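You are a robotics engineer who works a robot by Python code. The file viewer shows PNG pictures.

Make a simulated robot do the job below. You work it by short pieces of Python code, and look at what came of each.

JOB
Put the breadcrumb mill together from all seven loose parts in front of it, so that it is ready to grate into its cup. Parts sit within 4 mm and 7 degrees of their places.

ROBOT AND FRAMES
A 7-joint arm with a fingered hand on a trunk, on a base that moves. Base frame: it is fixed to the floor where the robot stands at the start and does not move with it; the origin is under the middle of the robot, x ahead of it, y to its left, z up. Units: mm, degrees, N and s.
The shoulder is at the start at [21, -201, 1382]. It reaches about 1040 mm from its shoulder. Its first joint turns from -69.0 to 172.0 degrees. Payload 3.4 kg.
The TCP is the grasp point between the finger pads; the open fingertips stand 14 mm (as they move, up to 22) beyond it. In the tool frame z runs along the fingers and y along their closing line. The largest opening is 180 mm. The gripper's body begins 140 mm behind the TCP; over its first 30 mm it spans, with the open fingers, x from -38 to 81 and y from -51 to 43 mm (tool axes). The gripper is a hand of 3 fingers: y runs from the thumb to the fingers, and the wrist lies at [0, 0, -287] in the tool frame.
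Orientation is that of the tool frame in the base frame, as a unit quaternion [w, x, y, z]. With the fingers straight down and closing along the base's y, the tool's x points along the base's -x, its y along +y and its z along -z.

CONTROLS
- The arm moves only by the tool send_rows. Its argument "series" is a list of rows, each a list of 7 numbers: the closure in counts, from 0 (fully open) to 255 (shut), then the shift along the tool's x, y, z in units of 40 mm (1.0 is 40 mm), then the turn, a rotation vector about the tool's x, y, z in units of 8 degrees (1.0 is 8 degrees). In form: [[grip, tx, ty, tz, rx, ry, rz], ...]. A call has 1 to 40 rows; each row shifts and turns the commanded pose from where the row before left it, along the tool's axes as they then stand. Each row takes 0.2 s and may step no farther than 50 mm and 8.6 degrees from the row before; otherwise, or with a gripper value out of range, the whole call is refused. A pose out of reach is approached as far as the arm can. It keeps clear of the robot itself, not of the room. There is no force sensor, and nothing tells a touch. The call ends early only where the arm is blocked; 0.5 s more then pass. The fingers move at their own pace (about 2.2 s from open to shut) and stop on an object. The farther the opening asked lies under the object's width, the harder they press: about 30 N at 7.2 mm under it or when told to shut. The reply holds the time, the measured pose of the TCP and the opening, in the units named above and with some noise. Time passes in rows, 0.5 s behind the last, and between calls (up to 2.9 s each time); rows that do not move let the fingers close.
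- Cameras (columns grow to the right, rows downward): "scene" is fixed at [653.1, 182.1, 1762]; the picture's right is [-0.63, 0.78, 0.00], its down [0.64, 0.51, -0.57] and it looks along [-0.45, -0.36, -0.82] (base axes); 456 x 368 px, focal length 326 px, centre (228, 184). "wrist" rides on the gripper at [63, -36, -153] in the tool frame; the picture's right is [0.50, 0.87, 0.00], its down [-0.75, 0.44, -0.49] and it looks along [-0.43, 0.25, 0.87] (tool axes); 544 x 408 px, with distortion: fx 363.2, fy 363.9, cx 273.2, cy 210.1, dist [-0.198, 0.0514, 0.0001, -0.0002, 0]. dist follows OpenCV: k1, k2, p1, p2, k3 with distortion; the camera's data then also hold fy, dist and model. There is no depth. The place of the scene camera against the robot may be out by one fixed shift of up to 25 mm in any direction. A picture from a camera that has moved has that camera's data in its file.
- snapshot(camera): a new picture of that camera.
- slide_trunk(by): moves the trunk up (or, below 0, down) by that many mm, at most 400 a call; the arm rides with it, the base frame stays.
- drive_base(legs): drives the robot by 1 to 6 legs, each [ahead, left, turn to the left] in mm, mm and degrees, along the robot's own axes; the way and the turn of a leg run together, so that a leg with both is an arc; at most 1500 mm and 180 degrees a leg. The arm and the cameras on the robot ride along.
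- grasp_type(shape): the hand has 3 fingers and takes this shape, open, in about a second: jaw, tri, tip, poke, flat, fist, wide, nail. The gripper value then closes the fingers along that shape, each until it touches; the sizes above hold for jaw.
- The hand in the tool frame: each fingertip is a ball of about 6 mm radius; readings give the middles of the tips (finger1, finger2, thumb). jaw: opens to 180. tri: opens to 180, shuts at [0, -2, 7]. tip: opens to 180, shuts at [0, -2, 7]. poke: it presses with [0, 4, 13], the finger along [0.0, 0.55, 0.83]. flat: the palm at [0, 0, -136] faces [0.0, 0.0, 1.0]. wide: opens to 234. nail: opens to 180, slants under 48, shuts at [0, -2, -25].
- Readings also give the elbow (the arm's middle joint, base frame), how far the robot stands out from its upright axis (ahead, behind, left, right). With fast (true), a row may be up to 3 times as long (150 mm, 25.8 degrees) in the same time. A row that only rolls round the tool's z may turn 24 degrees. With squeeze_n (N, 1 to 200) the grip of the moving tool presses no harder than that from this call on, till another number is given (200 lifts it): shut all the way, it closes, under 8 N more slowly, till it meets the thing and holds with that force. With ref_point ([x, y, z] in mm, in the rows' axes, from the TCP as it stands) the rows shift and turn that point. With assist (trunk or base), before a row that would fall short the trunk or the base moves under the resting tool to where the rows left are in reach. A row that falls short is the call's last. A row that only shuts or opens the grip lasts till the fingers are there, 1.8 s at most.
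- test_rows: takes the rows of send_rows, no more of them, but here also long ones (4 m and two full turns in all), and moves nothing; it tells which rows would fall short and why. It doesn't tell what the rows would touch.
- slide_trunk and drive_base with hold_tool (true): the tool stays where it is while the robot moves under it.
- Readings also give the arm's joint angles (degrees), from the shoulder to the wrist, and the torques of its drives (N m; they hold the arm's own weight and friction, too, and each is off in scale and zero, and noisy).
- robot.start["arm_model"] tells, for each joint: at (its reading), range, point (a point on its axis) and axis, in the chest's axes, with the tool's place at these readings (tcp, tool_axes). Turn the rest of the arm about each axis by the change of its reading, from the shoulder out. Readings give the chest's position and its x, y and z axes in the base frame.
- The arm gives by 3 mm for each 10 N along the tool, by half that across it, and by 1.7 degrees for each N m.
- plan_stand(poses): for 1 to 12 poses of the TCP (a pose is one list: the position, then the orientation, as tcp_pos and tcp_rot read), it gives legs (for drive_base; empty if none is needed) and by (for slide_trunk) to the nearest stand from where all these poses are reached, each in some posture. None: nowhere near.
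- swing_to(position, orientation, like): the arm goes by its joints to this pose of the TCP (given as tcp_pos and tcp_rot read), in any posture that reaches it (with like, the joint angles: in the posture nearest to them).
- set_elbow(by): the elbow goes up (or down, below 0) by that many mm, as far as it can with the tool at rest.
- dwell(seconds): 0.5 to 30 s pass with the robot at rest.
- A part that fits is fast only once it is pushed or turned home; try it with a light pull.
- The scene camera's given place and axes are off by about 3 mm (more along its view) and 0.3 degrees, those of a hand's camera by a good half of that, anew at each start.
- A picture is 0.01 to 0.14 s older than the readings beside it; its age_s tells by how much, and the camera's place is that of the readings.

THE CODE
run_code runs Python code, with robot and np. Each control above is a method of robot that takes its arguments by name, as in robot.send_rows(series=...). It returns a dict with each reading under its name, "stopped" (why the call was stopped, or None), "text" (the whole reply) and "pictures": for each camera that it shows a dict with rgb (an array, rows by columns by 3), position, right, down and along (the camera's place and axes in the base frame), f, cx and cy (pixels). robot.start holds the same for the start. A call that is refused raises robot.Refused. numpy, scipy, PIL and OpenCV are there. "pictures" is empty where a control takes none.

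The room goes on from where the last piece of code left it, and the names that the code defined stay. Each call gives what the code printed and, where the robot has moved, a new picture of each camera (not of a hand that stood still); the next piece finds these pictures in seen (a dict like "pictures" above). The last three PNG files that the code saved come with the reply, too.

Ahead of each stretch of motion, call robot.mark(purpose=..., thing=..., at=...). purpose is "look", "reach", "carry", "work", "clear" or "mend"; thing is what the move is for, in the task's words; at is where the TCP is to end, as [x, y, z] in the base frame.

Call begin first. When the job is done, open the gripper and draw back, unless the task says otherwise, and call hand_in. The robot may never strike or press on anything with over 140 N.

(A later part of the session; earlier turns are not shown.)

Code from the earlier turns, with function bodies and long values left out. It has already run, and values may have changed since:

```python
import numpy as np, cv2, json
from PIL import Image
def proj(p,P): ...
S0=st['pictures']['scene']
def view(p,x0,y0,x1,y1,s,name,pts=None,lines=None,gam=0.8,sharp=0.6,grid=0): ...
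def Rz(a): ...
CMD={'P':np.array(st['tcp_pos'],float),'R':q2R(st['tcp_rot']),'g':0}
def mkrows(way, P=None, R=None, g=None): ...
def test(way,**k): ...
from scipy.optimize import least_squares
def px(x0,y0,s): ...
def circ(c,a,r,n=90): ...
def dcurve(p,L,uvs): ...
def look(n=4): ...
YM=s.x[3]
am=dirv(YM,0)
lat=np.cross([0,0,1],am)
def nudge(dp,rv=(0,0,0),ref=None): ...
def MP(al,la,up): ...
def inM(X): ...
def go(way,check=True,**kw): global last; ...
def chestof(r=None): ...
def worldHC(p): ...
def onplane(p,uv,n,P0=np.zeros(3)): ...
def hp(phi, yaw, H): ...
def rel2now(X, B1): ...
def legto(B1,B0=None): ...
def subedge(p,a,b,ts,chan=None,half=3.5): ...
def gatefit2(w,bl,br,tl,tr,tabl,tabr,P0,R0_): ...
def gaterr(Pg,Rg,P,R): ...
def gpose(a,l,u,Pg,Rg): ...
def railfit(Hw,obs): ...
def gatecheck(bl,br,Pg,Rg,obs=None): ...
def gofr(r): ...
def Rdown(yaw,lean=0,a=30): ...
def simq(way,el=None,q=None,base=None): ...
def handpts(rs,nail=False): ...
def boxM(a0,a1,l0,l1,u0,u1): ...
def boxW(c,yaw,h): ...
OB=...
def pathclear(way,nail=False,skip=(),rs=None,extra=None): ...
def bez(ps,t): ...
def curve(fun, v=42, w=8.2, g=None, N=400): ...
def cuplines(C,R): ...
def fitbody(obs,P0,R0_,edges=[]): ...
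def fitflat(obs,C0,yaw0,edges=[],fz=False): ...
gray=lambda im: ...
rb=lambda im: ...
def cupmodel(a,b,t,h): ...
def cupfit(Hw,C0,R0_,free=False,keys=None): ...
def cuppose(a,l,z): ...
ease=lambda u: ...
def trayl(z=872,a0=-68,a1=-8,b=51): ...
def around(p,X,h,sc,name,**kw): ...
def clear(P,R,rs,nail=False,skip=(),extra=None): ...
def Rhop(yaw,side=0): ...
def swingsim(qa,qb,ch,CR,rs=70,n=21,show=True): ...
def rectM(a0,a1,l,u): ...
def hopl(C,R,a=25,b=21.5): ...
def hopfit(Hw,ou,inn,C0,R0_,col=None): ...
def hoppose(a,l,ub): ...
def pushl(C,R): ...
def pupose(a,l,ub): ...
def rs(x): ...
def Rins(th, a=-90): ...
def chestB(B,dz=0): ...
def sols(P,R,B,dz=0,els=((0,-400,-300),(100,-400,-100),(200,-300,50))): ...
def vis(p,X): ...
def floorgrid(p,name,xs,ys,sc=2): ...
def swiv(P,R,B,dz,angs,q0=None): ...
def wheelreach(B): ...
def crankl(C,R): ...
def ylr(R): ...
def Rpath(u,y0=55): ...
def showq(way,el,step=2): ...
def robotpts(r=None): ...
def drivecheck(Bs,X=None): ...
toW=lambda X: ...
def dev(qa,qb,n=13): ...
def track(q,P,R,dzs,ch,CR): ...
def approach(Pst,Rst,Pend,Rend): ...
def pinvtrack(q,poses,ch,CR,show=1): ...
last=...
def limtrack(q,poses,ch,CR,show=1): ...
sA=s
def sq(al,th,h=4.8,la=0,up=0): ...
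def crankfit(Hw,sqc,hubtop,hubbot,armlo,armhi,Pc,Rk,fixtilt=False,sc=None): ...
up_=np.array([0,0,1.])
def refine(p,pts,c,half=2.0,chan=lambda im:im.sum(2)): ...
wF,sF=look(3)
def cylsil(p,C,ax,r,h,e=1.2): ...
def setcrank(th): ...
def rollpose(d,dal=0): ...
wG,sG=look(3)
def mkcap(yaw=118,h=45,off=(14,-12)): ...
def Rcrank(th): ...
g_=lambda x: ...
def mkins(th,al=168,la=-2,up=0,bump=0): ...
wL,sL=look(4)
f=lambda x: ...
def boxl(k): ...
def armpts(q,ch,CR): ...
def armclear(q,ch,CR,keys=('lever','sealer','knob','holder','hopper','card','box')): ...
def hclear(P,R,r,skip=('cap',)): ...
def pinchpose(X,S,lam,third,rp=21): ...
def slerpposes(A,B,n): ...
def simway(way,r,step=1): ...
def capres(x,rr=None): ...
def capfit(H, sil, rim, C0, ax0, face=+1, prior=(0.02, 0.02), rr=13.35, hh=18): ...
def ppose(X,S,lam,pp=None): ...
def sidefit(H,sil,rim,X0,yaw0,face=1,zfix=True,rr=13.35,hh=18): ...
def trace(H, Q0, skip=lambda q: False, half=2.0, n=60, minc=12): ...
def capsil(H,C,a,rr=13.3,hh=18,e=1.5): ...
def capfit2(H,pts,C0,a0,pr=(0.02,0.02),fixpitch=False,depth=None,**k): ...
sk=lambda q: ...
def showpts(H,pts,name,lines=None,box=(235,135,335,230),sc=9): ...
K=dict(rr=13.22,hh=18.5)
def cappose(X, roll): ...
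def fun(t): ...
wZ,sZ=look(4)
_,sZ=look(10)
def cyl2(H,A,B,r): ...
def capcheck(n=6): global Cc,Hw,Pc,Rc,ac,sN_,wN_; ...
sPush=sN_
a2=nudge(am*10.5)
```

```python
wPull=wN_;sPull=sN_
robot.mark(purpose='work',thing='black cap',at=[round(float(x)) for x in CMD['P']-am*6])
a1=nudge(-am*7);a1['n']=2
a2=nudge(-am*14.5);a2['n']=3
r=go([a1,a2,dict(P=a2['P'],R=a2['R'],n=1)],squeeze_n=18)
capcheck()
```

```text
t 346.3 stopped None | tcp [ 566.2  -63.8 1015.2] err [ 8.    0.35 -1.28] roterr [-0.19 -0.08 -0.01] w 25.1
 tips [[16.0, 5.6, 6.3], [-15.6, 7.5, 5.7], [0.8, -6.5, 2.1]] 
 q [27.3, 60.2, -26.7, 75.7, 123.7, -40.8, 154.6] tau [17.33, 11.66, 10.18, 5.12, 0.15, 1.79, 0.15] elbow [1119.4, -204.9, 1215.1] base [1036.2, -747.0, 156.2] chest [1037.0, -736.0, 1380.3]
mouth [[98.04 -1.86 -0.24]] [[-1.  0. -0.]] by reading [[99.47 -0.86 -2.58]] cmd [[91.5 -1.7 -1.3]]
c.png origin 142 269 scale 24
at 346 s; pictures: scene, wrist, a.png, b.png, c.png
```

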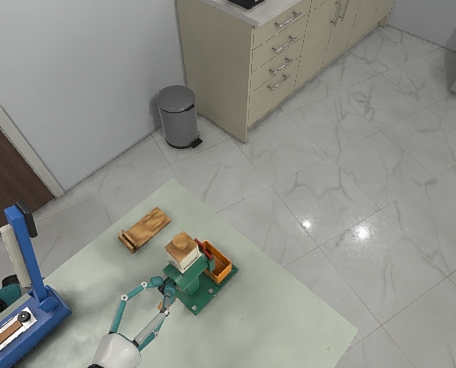

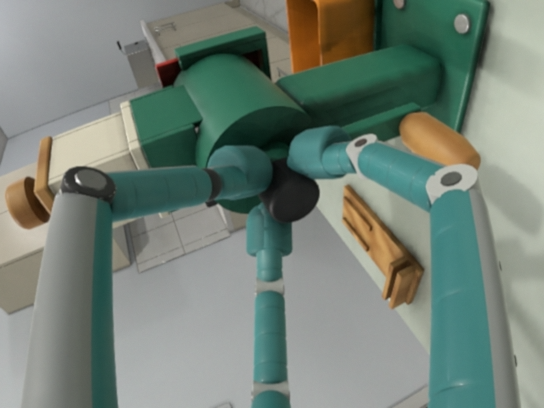

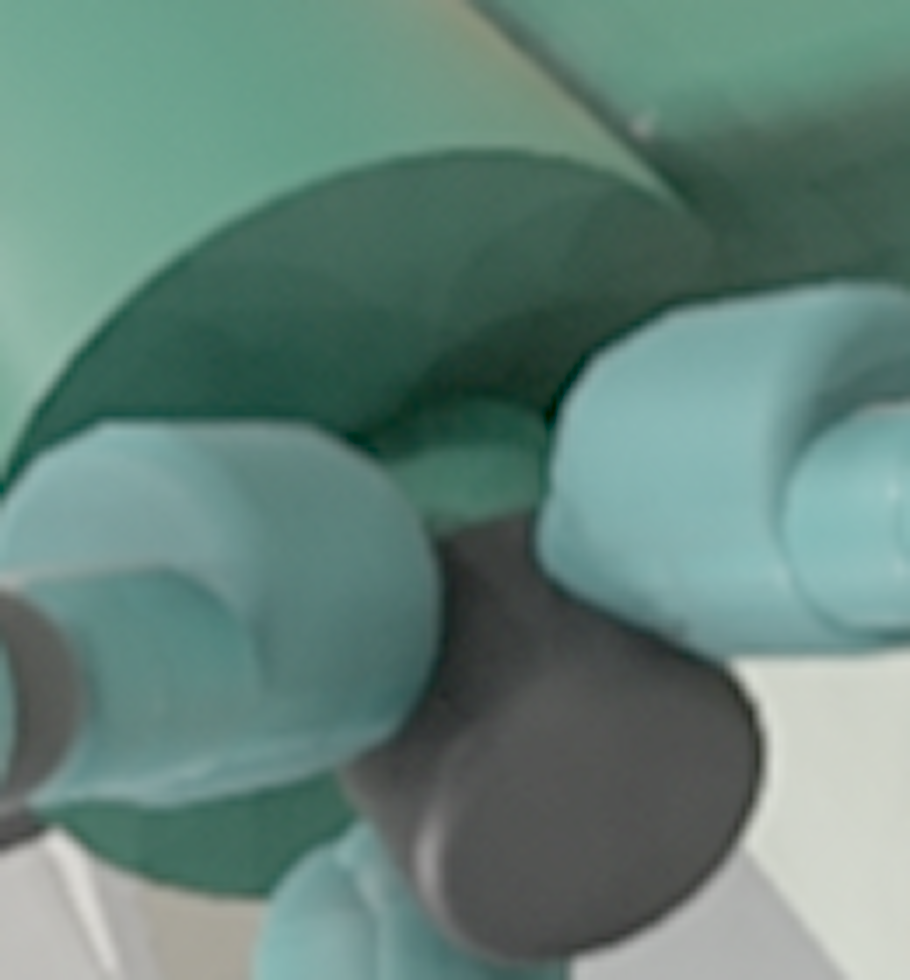

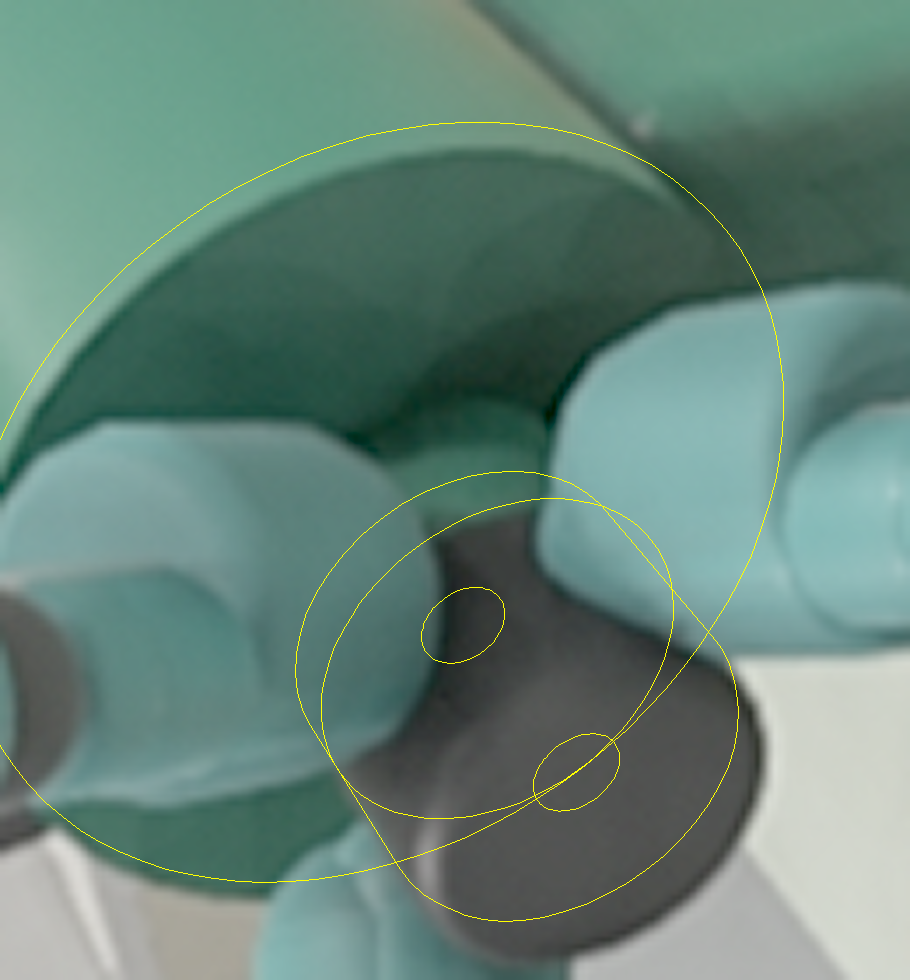

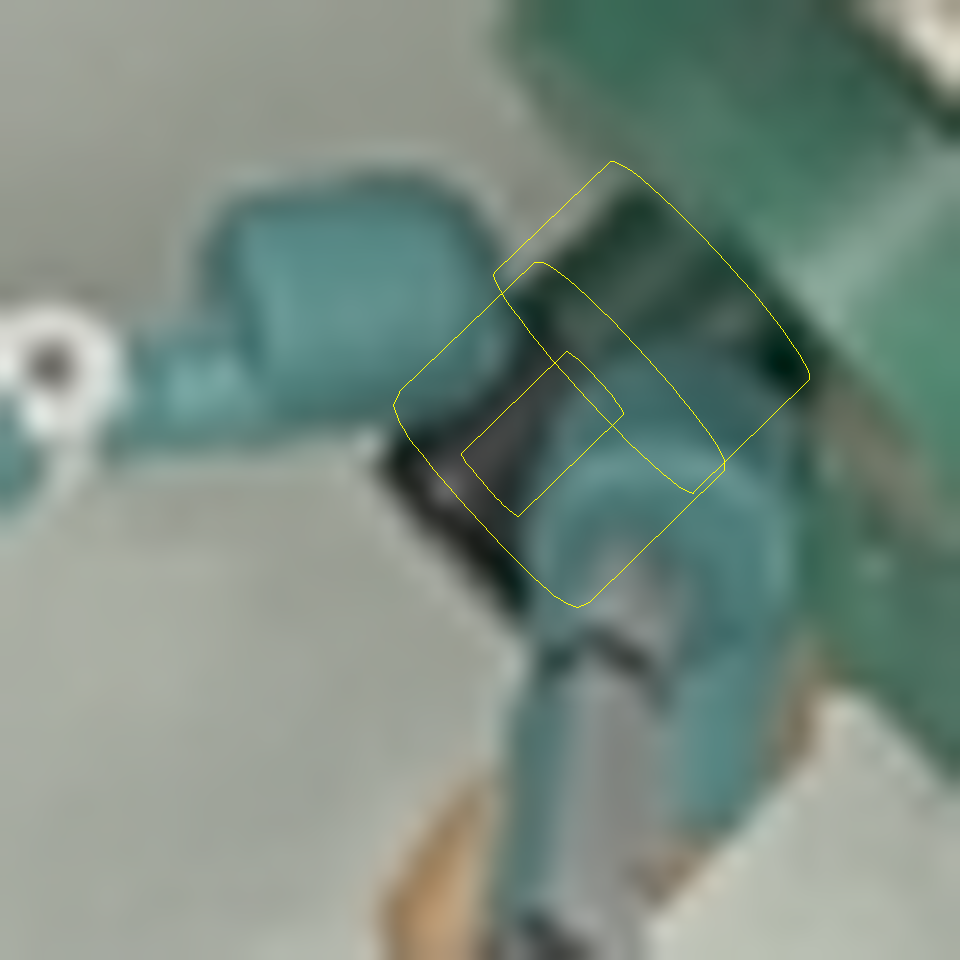

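```python
robot.mark(purpose='clear',thing='black cap',at=[round(float(x)) for x in CMD['P']+am*70])
a1=nudge(am*7.5);a1['n']=2
r=go([a1,dict(P=a1['P'],R=a1['R'],g=gofr(21),n=1),dict(P=a1['P'],R=a1['R'],g=gofr(29),n=1),dict(P=a1['P'],R=a1['R'],n=1)],squeeze_n=3)
capcheck()
```

```text
t 348.6 stopped None | tcp [ 567.4  -67.  1014.5] err [ 1.71 -2.37 -1.98] roterr [-0.15  0.05 -0.05] w 46.6
 tips [[25.8, 14.8, 6.3], [-25.8, 14.9, 6.6], [0.7, -28.3, 6.7]] 
 q [26.2, 60.7, -26.2, 76.6, 124.3, -40.2, 154.3] tau [14.76, 16.26, 10.76, 4.7, 0.19, 0.78, 0.06] elbow [1124.7, -207.3, 1216.7] base [1036.0, -747.1, 156.2] chest [1033.1, -735.2, 1382.0]
mouth [[99.93 -3.31 -3.02]] [[-1. -0. -0.]] by reading [[100.85  -3.97  -3.25]] cmd [[99.  -1.7 -1.3]]
c.png origin 142 269 scale 24
at 349 s; pictures: scene, wrist, a.png, b.png, c.png
```

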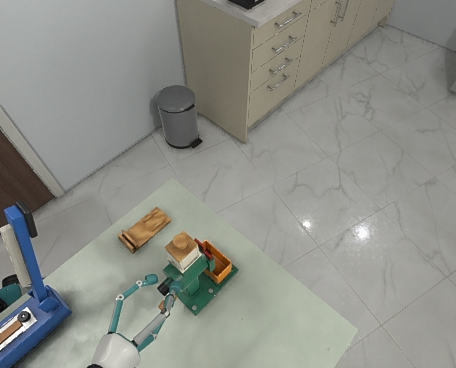

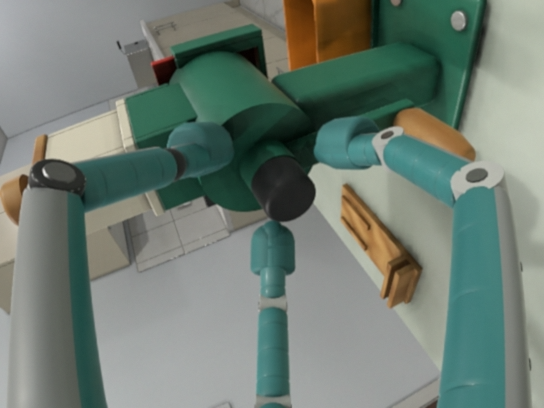

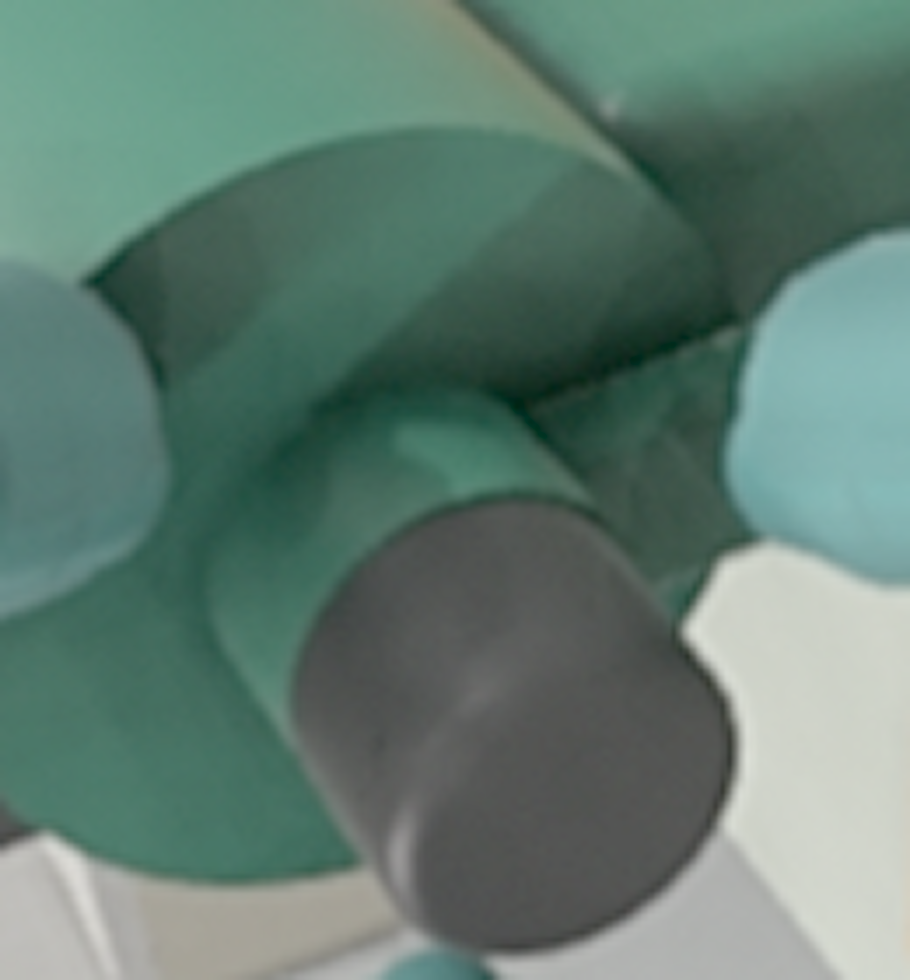

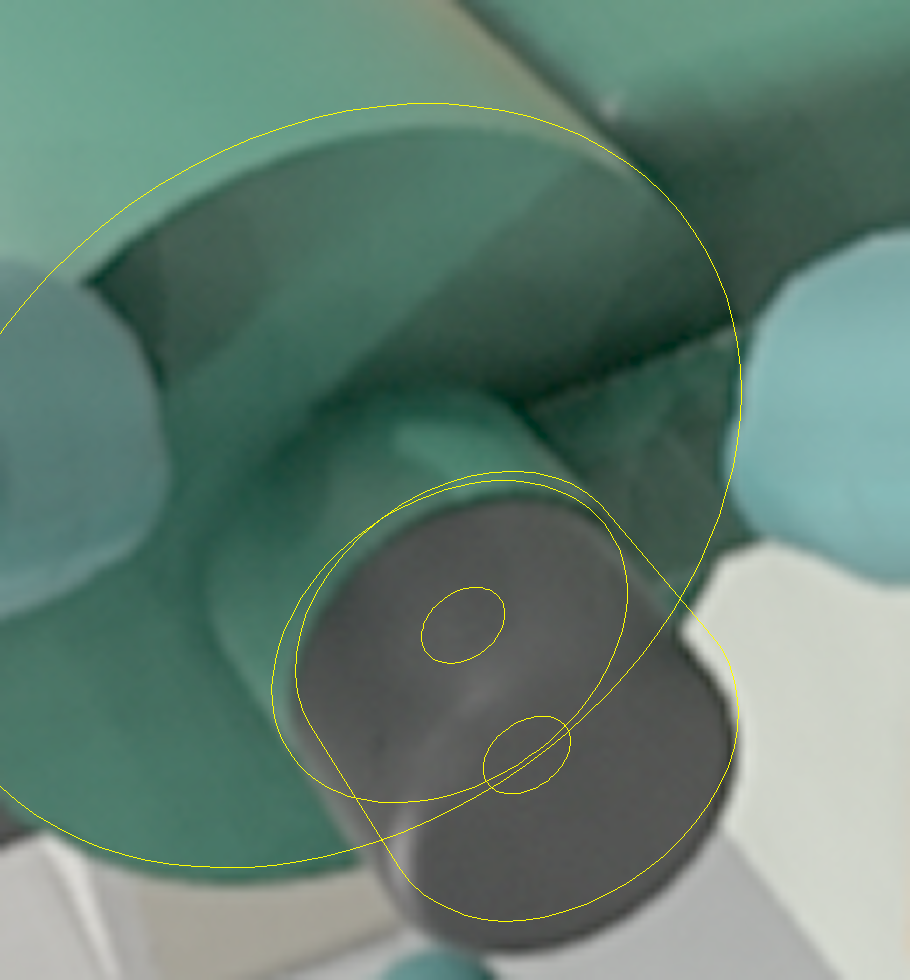

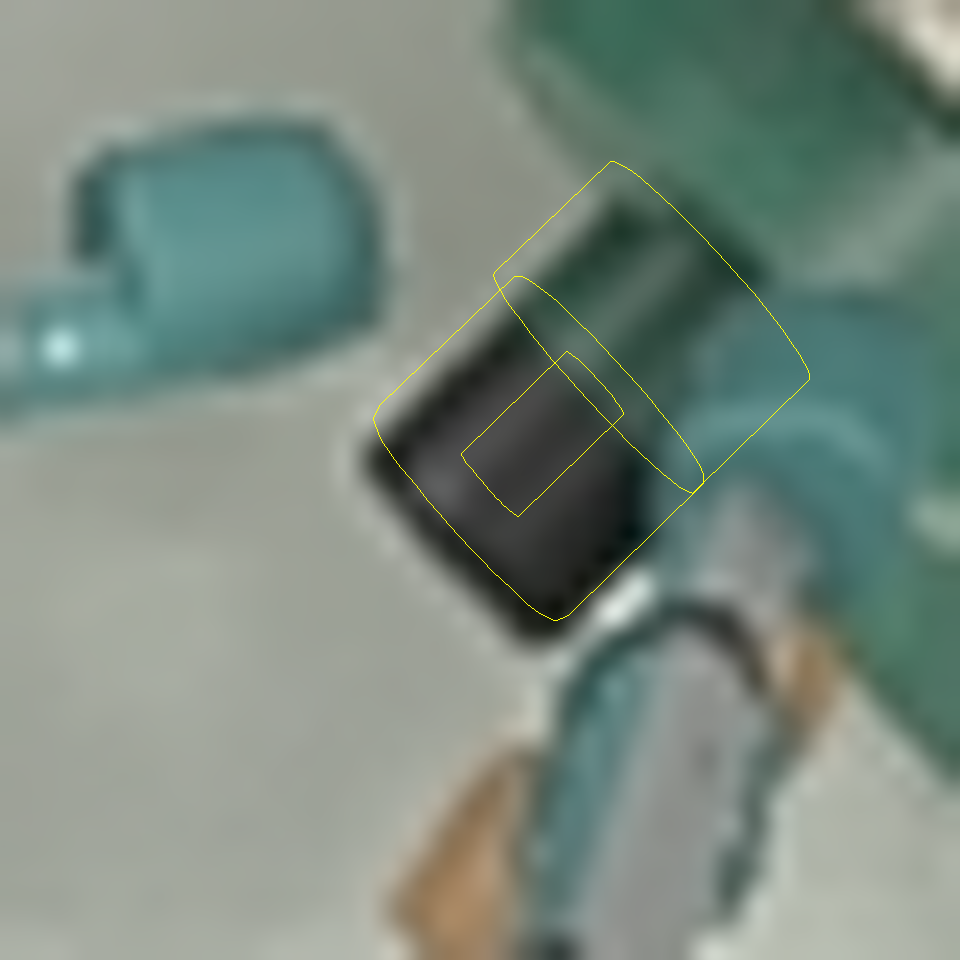

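```python
wRel=wN_;sRel=sN_
OB['cap']=(MP(111,-2,-2),Rz(YM),np.array([9.5,13,13.]))
Pa,Ra=CMD['P'].copy(),CMD['R'].copy()
way=[dict(P=Pa+am*12,R=Ra,g=gofr(31),n=1),dict(P=Pa+am*38+up_*2,R=Ra,g=gofr(40),n=1),dict(P=Pa+am*72+up_*14,R=Ra,g=gofr(62),n=1),dict(P=Pa+am*102+up_*34,R=Ra,g=gofr(85),n=1),dict(P=Pa+am*122+up_*52,R=Ra,g=0,n=1),dict(P=Pa+am*128+up_*58,R=Ra,g=0,n=1)]
print(test(way))
rows,poses=mkrows(way);ch,CR=chestof();q=np.array(last['joint angles'])
for P,R,g in poses:
    q=limtrack(q,[(P,R,g)],ch,CR,show=0);print(P.round(),q.round(),hclear(P,R,6+90*(1-g/255),skip=()),armclear(q,ch,CR))
```

```text
every row is in reach
fingertips at the last pose, as now bent (base frame): [[695.0, -63.0, 1044.0], [692.0, -103.0, 1077.0], [676.0, -57.0, 1090.0]]
[ 578.  -65. 1016.] [ 24.  62. -24.  76. 126. -42. 152.] [('cap', 4), ('khub', 9), ('barrel', 11)] [('card', 151), ('holder', 187)]
[ 604.  -67. 1018.] [ 19.  65. -22.  79. 130. -41. 150.] [('cap', 20), ('shaft', 28), ('khub', 28)] [('card', 151), ('holder', 189)]
[ 638.  -69. 1030.] [ 11.  70. -17.  83. 137. -39. 148.] [('khandle', 55), ('cap', 56), ('shaft', 64)] [('card', 157), ('holder', 201)]
[ 667.  -71. 1050.] [  1.  76. -11.  87. 145. -38. 144.] [('khandle', 86), ('table', 99), ('cap', 99)] [('card', 166), ('holder', 221)]
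[ 687.  -72. 1068.] [ -9.  82.  -4.  89. 154. -38. 139.] [('lever', 95), ('table', 107), ('khandle', 111)] [('card', 175), ('holder', 239)]
[ 693.  -73. 1074.] [-14.  84.  -1.  89. 159. -37. 136.] [('lever', 95), ('table', 113), ('khandle', 119)] [('card', 178), ('holder', 245)]
at 349 s; pictures: scene, wrist
```

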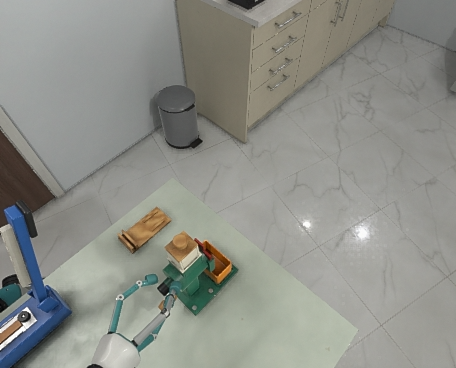

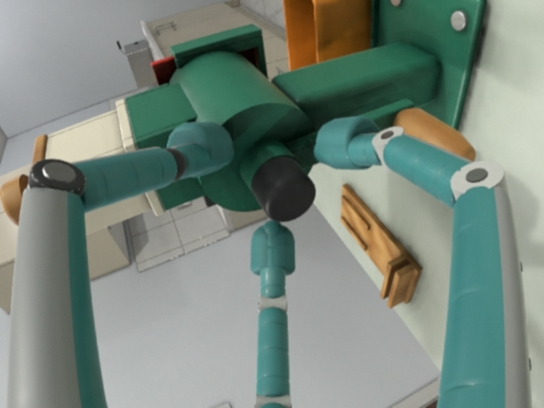

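```python
robot.mark(purpose='clear',thing='black cap',at=[round(float(x)) for x in way[-1]['P']])
r=go(way,squeeze_n=200)
_=look(1);wEnd,sEnd=look(8)
Hw,Pc,Rc=worldHC(wEnd)
view(Hw,0,0,544,408,2,'a.png',gam=0.75)
around(sEnd,MP(50,0,0),62,8,'b.png')
around(Hw,MP(100,0,0),55,9,'c.png',gam=0.6)
```

```text
t 351.0 stopped None | tcp [ 693.8  -71.9 1075. ] err [0.38 0.95 0.52] roterr [-0.19 -0.08 -0.01] w 179.7
 tips [[84.0, 47.8, 8.4], [-83.7, 48.9, 7.4], [-0.6, -97.2, 7.6]] 
 q [-17.7, 83.3, 4.4, 90.7, 155.5, -36.4, 139.2] tau [7.74, 20.89, 11.11, 1.06, 0.23, 0.23, 0.07] elbow [1235.5, -192.1, 1331.2] base [1036.1, -747.1, 156.2] chest [1033.6, -735.1, 1382.2]
b.png origin 121 207 scale 8
c.png origin 222 5 scale 9
at 351 s; pictures: scene, wrist, a.png, b.png, c.png
```

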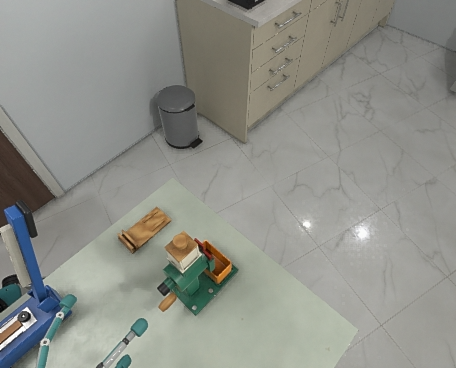

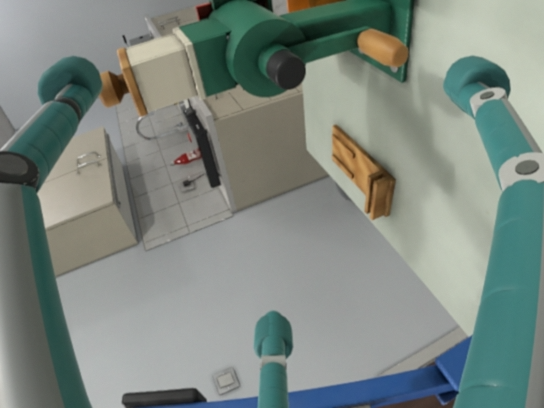

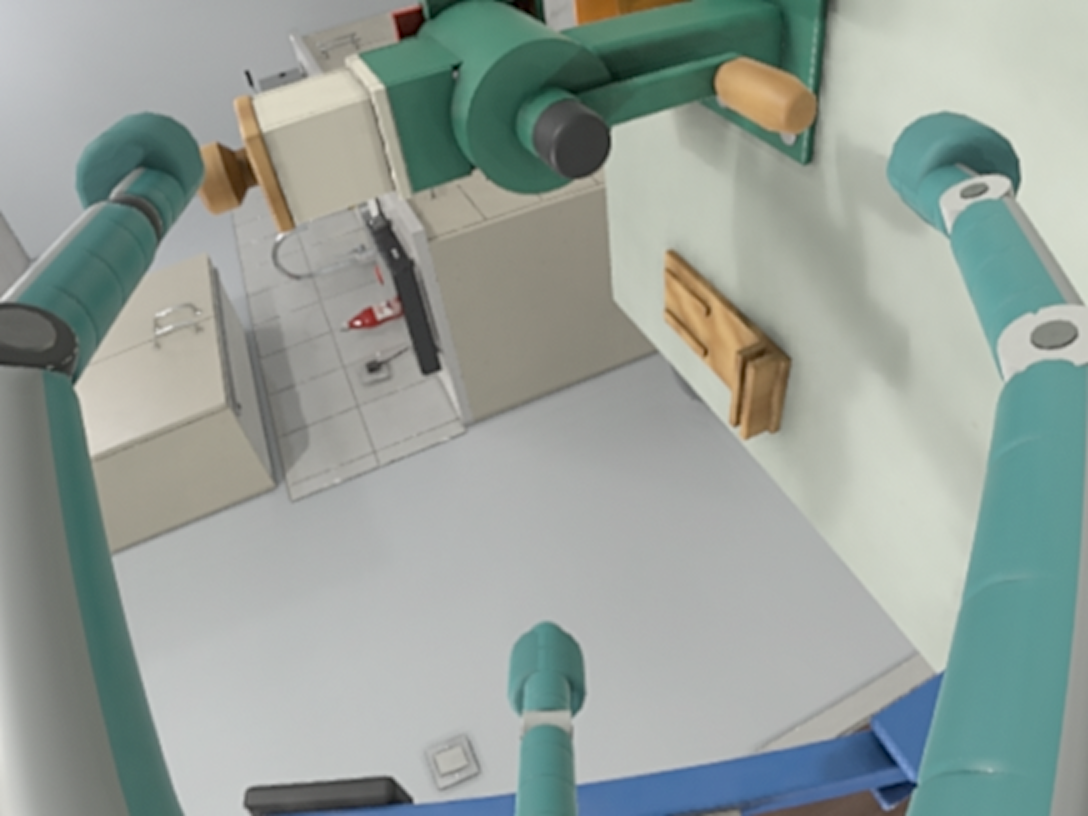

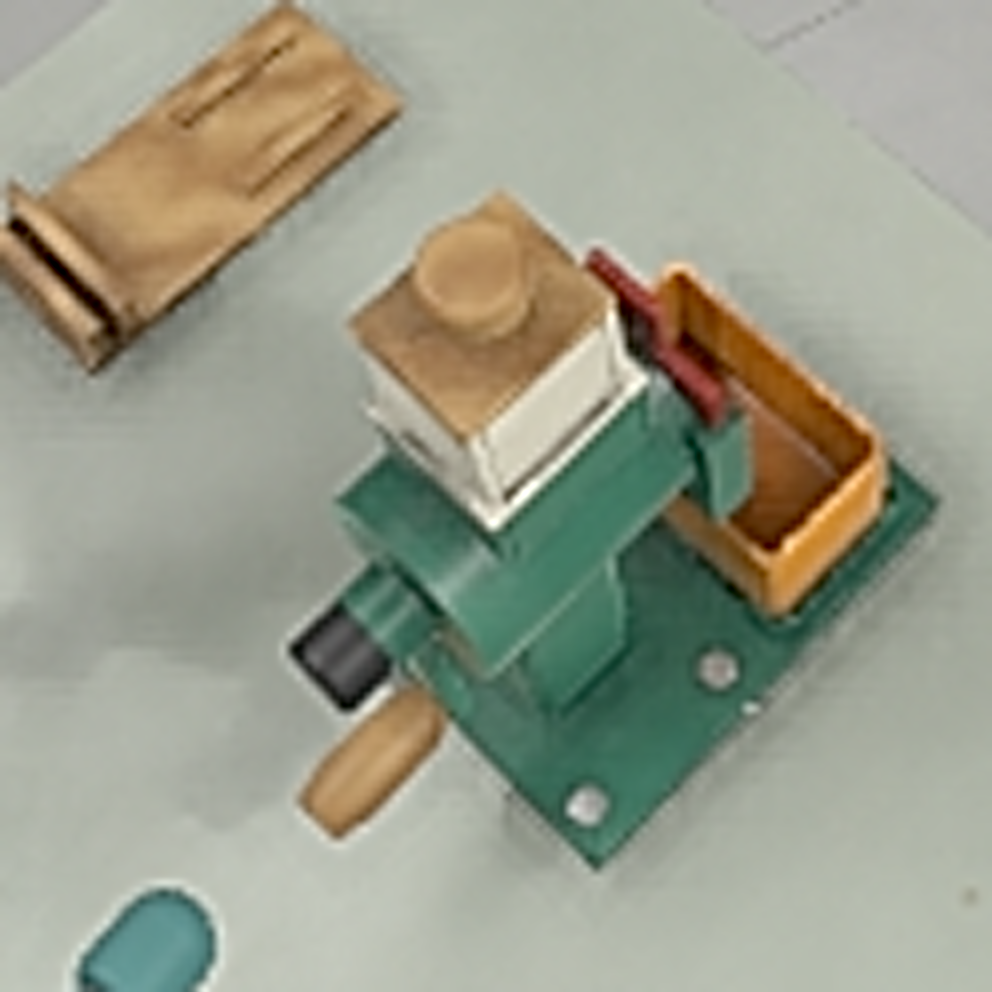

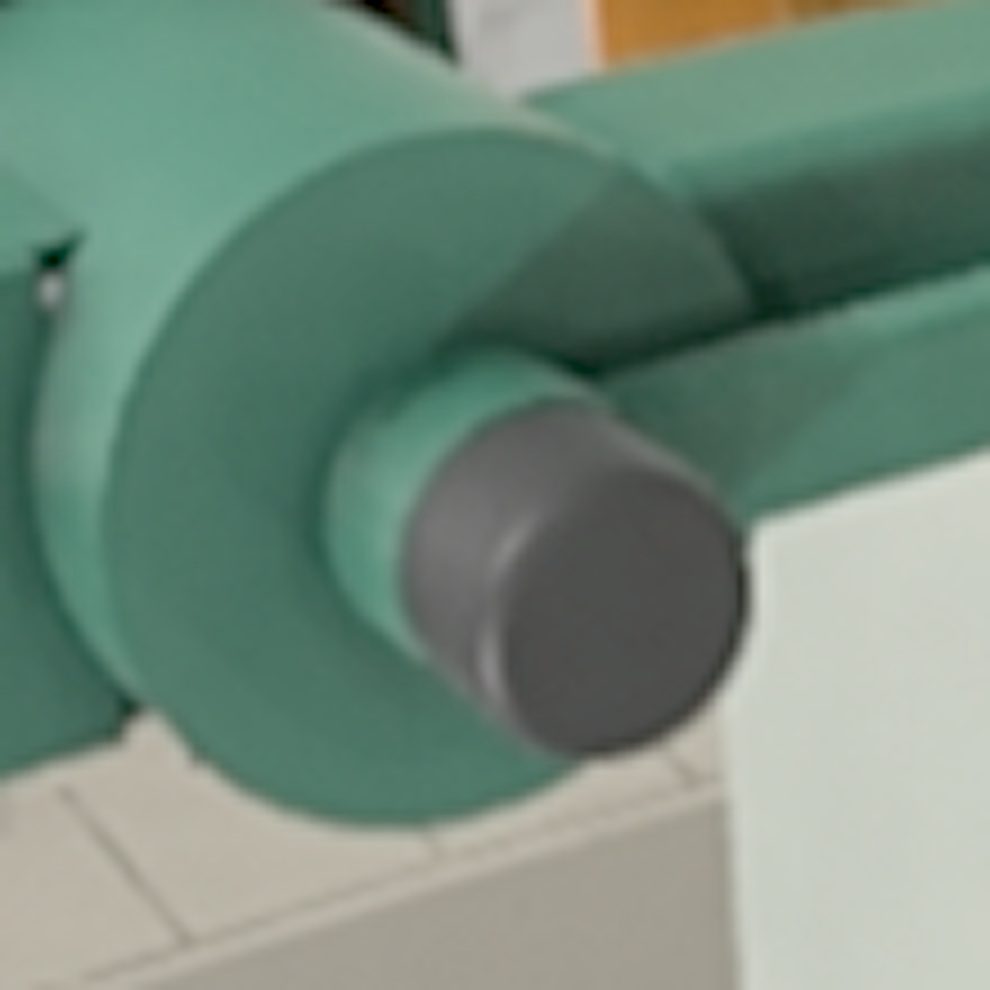

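```python
def panel(ps,box,sc,name,gam=0.7):
    x0,y0,x1,y1=box;W=Image.new('RGB',((x1-x0)*sc*len(ps),(y1-y0)*sc))
    for i,p in enumerate(ps):
        a=np.clip(p['rgb'][y0:y1,x0:x1].astype(float)/255,0,1)**gam
        W.paste(Image.fromarray((a*255).astype(np.uint8)).resize(((x1-x0)*sc,(y1-y0)*sc),Image.BICUBIC),(i*(x1-x0)*sc,0))
    W.save(name)
panel([sA,sEnd],(150,225,245,320),6,'a.png')
panel([S0,sEnd],(0,190,190,368),3,'b.png')
from skimage.registration import phase_cross_correlation
```

```text
Traceback (most recent call last):
  File "code273", line 9, in <module>
    from skimage.registration import phase_cross_correlation
ModuleNotFoundError: No module named 'skimage'
at 351 s; pictures: a.png, b.png
```

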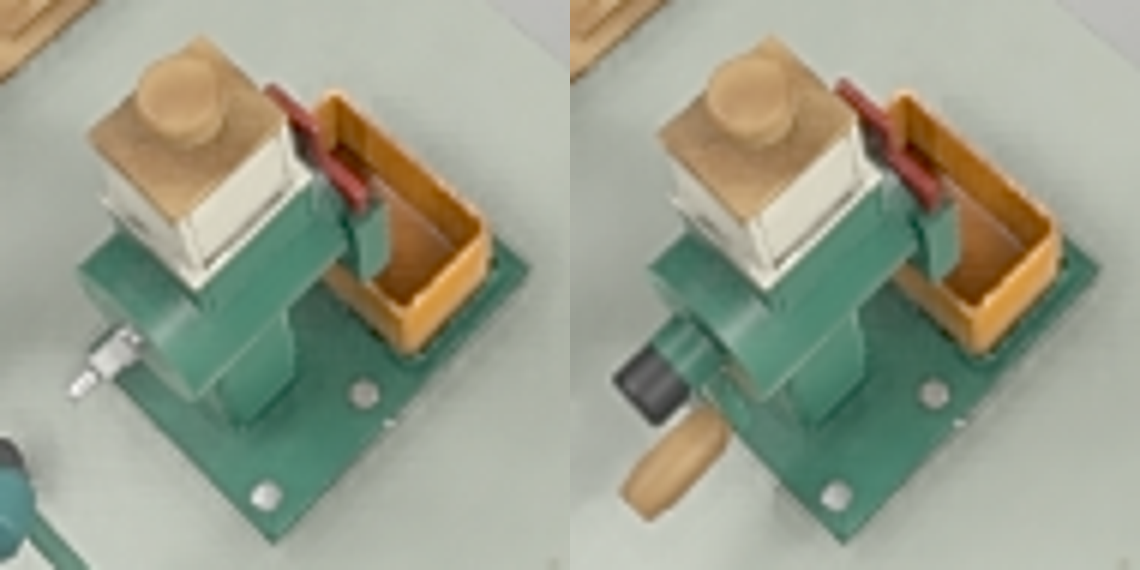

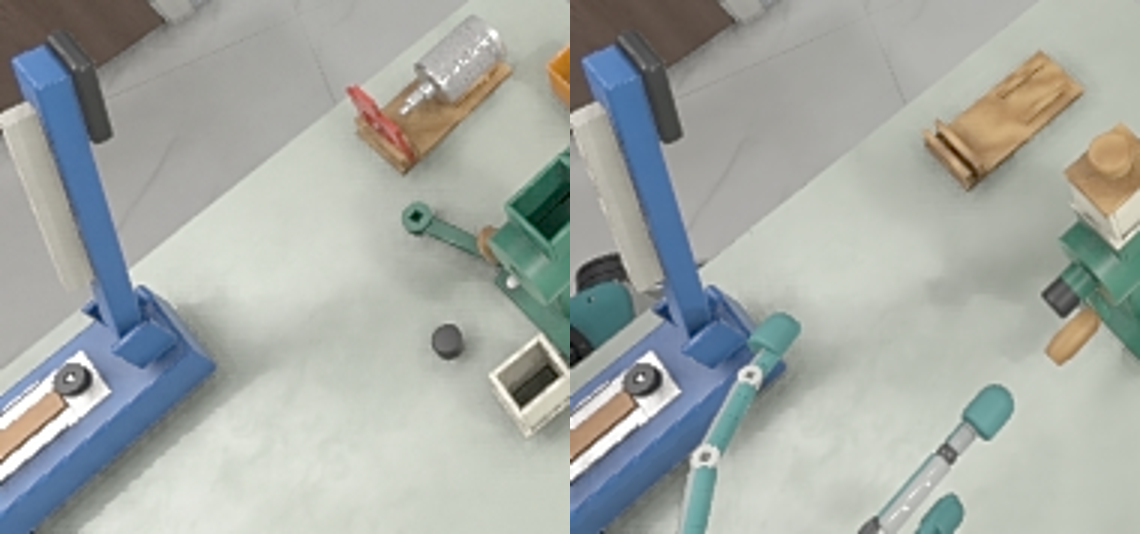

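```python
import cv2
def shift(a,b,box):
    x0,y0,x1,y1=box;A=a['rgb'][y0:y1,x0:x1].mean(2).astype(np.float32);B=b['rgb'][y0:y1,x0:x1].mean(2).astype(np.float32)
    w=np.eye(2,3,dtype=np.float32);cc,w=cv2.findTransformECC(A,B,w,cv2.MOTION_TRANSLATION,(3,200,1e-6),None,1);return w[:,2].round(2),round(cc,3)
for nm,box in(('pusher',(166,232,197,260)),('hopper',(168,257,200,272)),('gate',(194,238,213,260)),('cup',(208,248,233,283)),('plate',(188,290,218,315))): print(nm,shift(sA,sEnd,box))
Hw,Pc,Rc=worldHC(wEnd);m=px(222,5,9)
barE=refine(Hw,[m(*p) for p in [(480,127),(380,140),(280,200),(190,290),(125,410),(103,540),(120,665),(270,800),(400,828),(520,800),(600,162),(700,235)]],np.array(m(430,480)),1.2)
sb=least_squares(lambda x:dcurve(Hw,circ(MP(86,x[0],x[1]),am,x[2]),barE),[0,0,34],loss='soft_l1',f_scale=.3);print('barrel',sb.x.round(2))
C0=MP(102.5,sb.x[0],sb.x[1]-1)
pE=trace(Hw,proj(Hw,capsil(Hw,C0,-am,**K)),half=3,minc=5)
def f(x):
    a=-am+np.radians(x[2])*lat+np.radians(x[3])*up_;a/=np.linalg.norm(a)
    return np.r_[dcurve(Hw,capsil(Hw,MP(x[0],sb.x[0],x[1]),a,**K),pE),x[2:]*0.02]
sc=least_squares(f,[102.5,sb.x[1]-1,0,0],loss='soft_l1',f_scale=.3);print('cap along, up, yaw, pitch',sc.x.round(2),len(pE))
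L=[cyl2(sEnd,MP(101.5,0.5,-1.5),MP(120,0.5,-1.5),13.2),cyl2(sEnd,MP(87.5,0.5,-1.5),MP(101.5,0.5,-1.5),14),circ(MP(86,0.5,-.5),am,34)]
around(sEnd,MP(105,0,-25),24,20,'c.png',sharp=0,lines=L)
```

```text
pusher (array([ 0.03, -0.08], dtype=float32), 0.991)
hopper (array([-0.02,  0.02], dtype=float32), 0.999)
gate (array([ 0.17, -0.11], dtype=float32), 0.974)
cup (array([ 0.03, -0.03], dtype=float32), 0.995)
plate (array([-0.06,  0.09], dtype=float32), 0.973)
barrel [-3.69 -0.43 33.81]
cap along, up, yaw, pitch [100.78  -1.9    3.84   1.33] 52
c.png origin 143 265 scale 20
at 351 s; pictures: c.png
```

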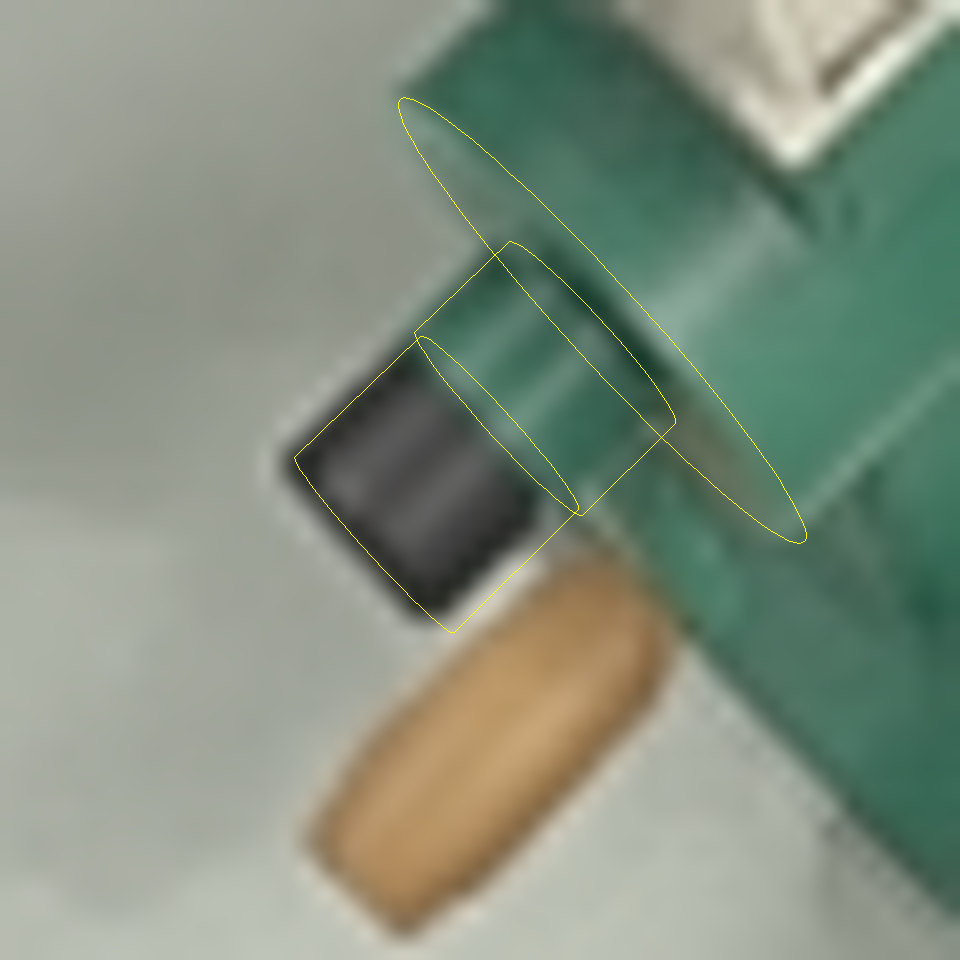

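```python
panel([sA,sF,sG,sEnd],(188,232,220,268),13,'a.png',gam=0.6)
panel([sL,sZ,sPush,sRel],(188,232,220,268),13,'b.png',gam=0.6)
print(OB['gate'],OB['tab'],OB['rails'],inM(OB['gate'][0]),inM(OB['tab'][0]),inM(OB['rails'][0]))
HwRel=worldHC(wRel)[0];HwZ=worldHC(wZ)[0]
view(HwRel,135,15,285,110,7,'c.png',gam=0.6,lines=boxl('gate')+boxl('tab'))
```

```text
(array([ 448.71,  -62.24, 1010.51]), array([[ 1.  ,  0.06,  0.  ],
       [-0.06,  1.  , -0.  ],
       [-0.  ,  0.  ,  1.  ]]), array([ 3.4 , 35.  , 35.25])) (array([ 448.71,  -62.24, 1059.01]), array([[ 1.  ,  0.06,  0.  ],
       [-0.06,  1.  , -0.  ],
       [-0.  ,  0.  ,  1.  ]]), array([ 3.4 , 14.  , 13.75])) (array([ 449.96,  -62.32, 1000.41]), array([[ 1.  ,  0.06,  0.  ],
       [-0.06,  1.  , -0.  ],
       [-0.  ,  0.  ,  1.  ]]), array([ 8.15, 39.7 , 29.15])) [[-4.4  -0.    0.25]] [[-4.4  -0.   48.75]] [[-3.15  0.   -9.85]]
at 351 s; pictures: a.png, b.png, c.png
```

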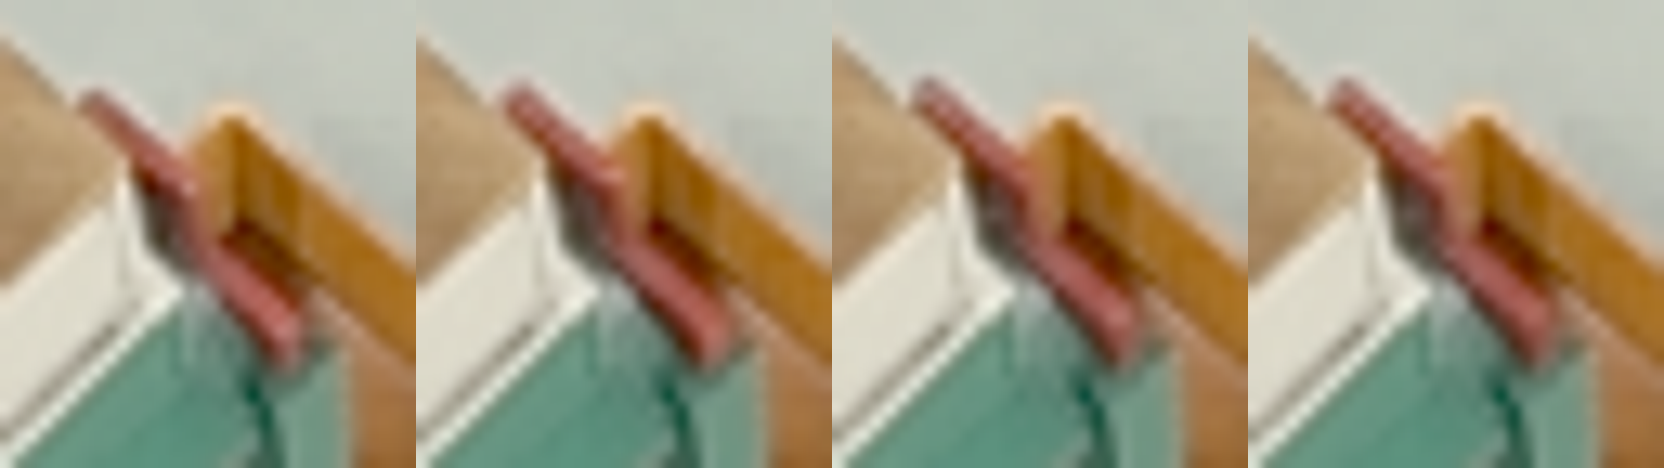

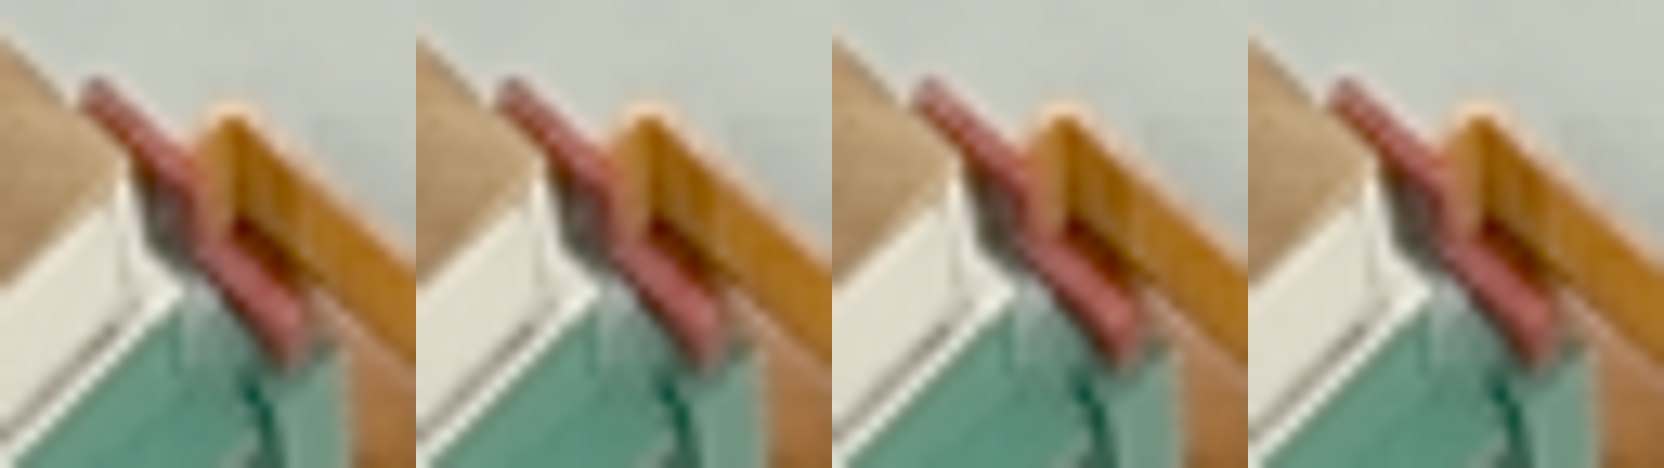

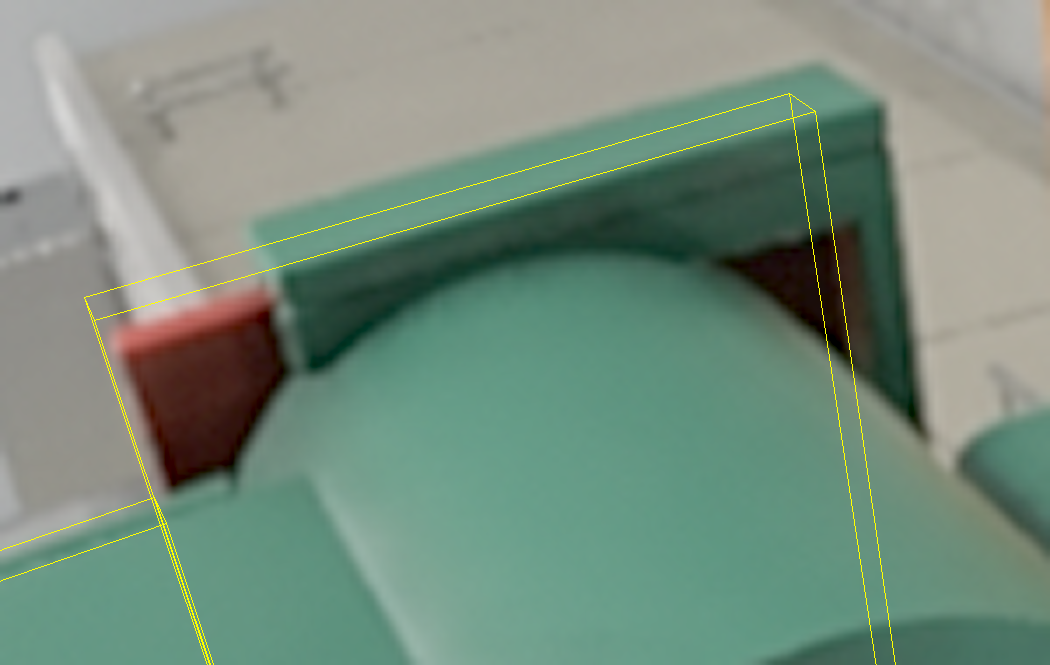

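Request:
hand_in()

```text
Handed in.
```

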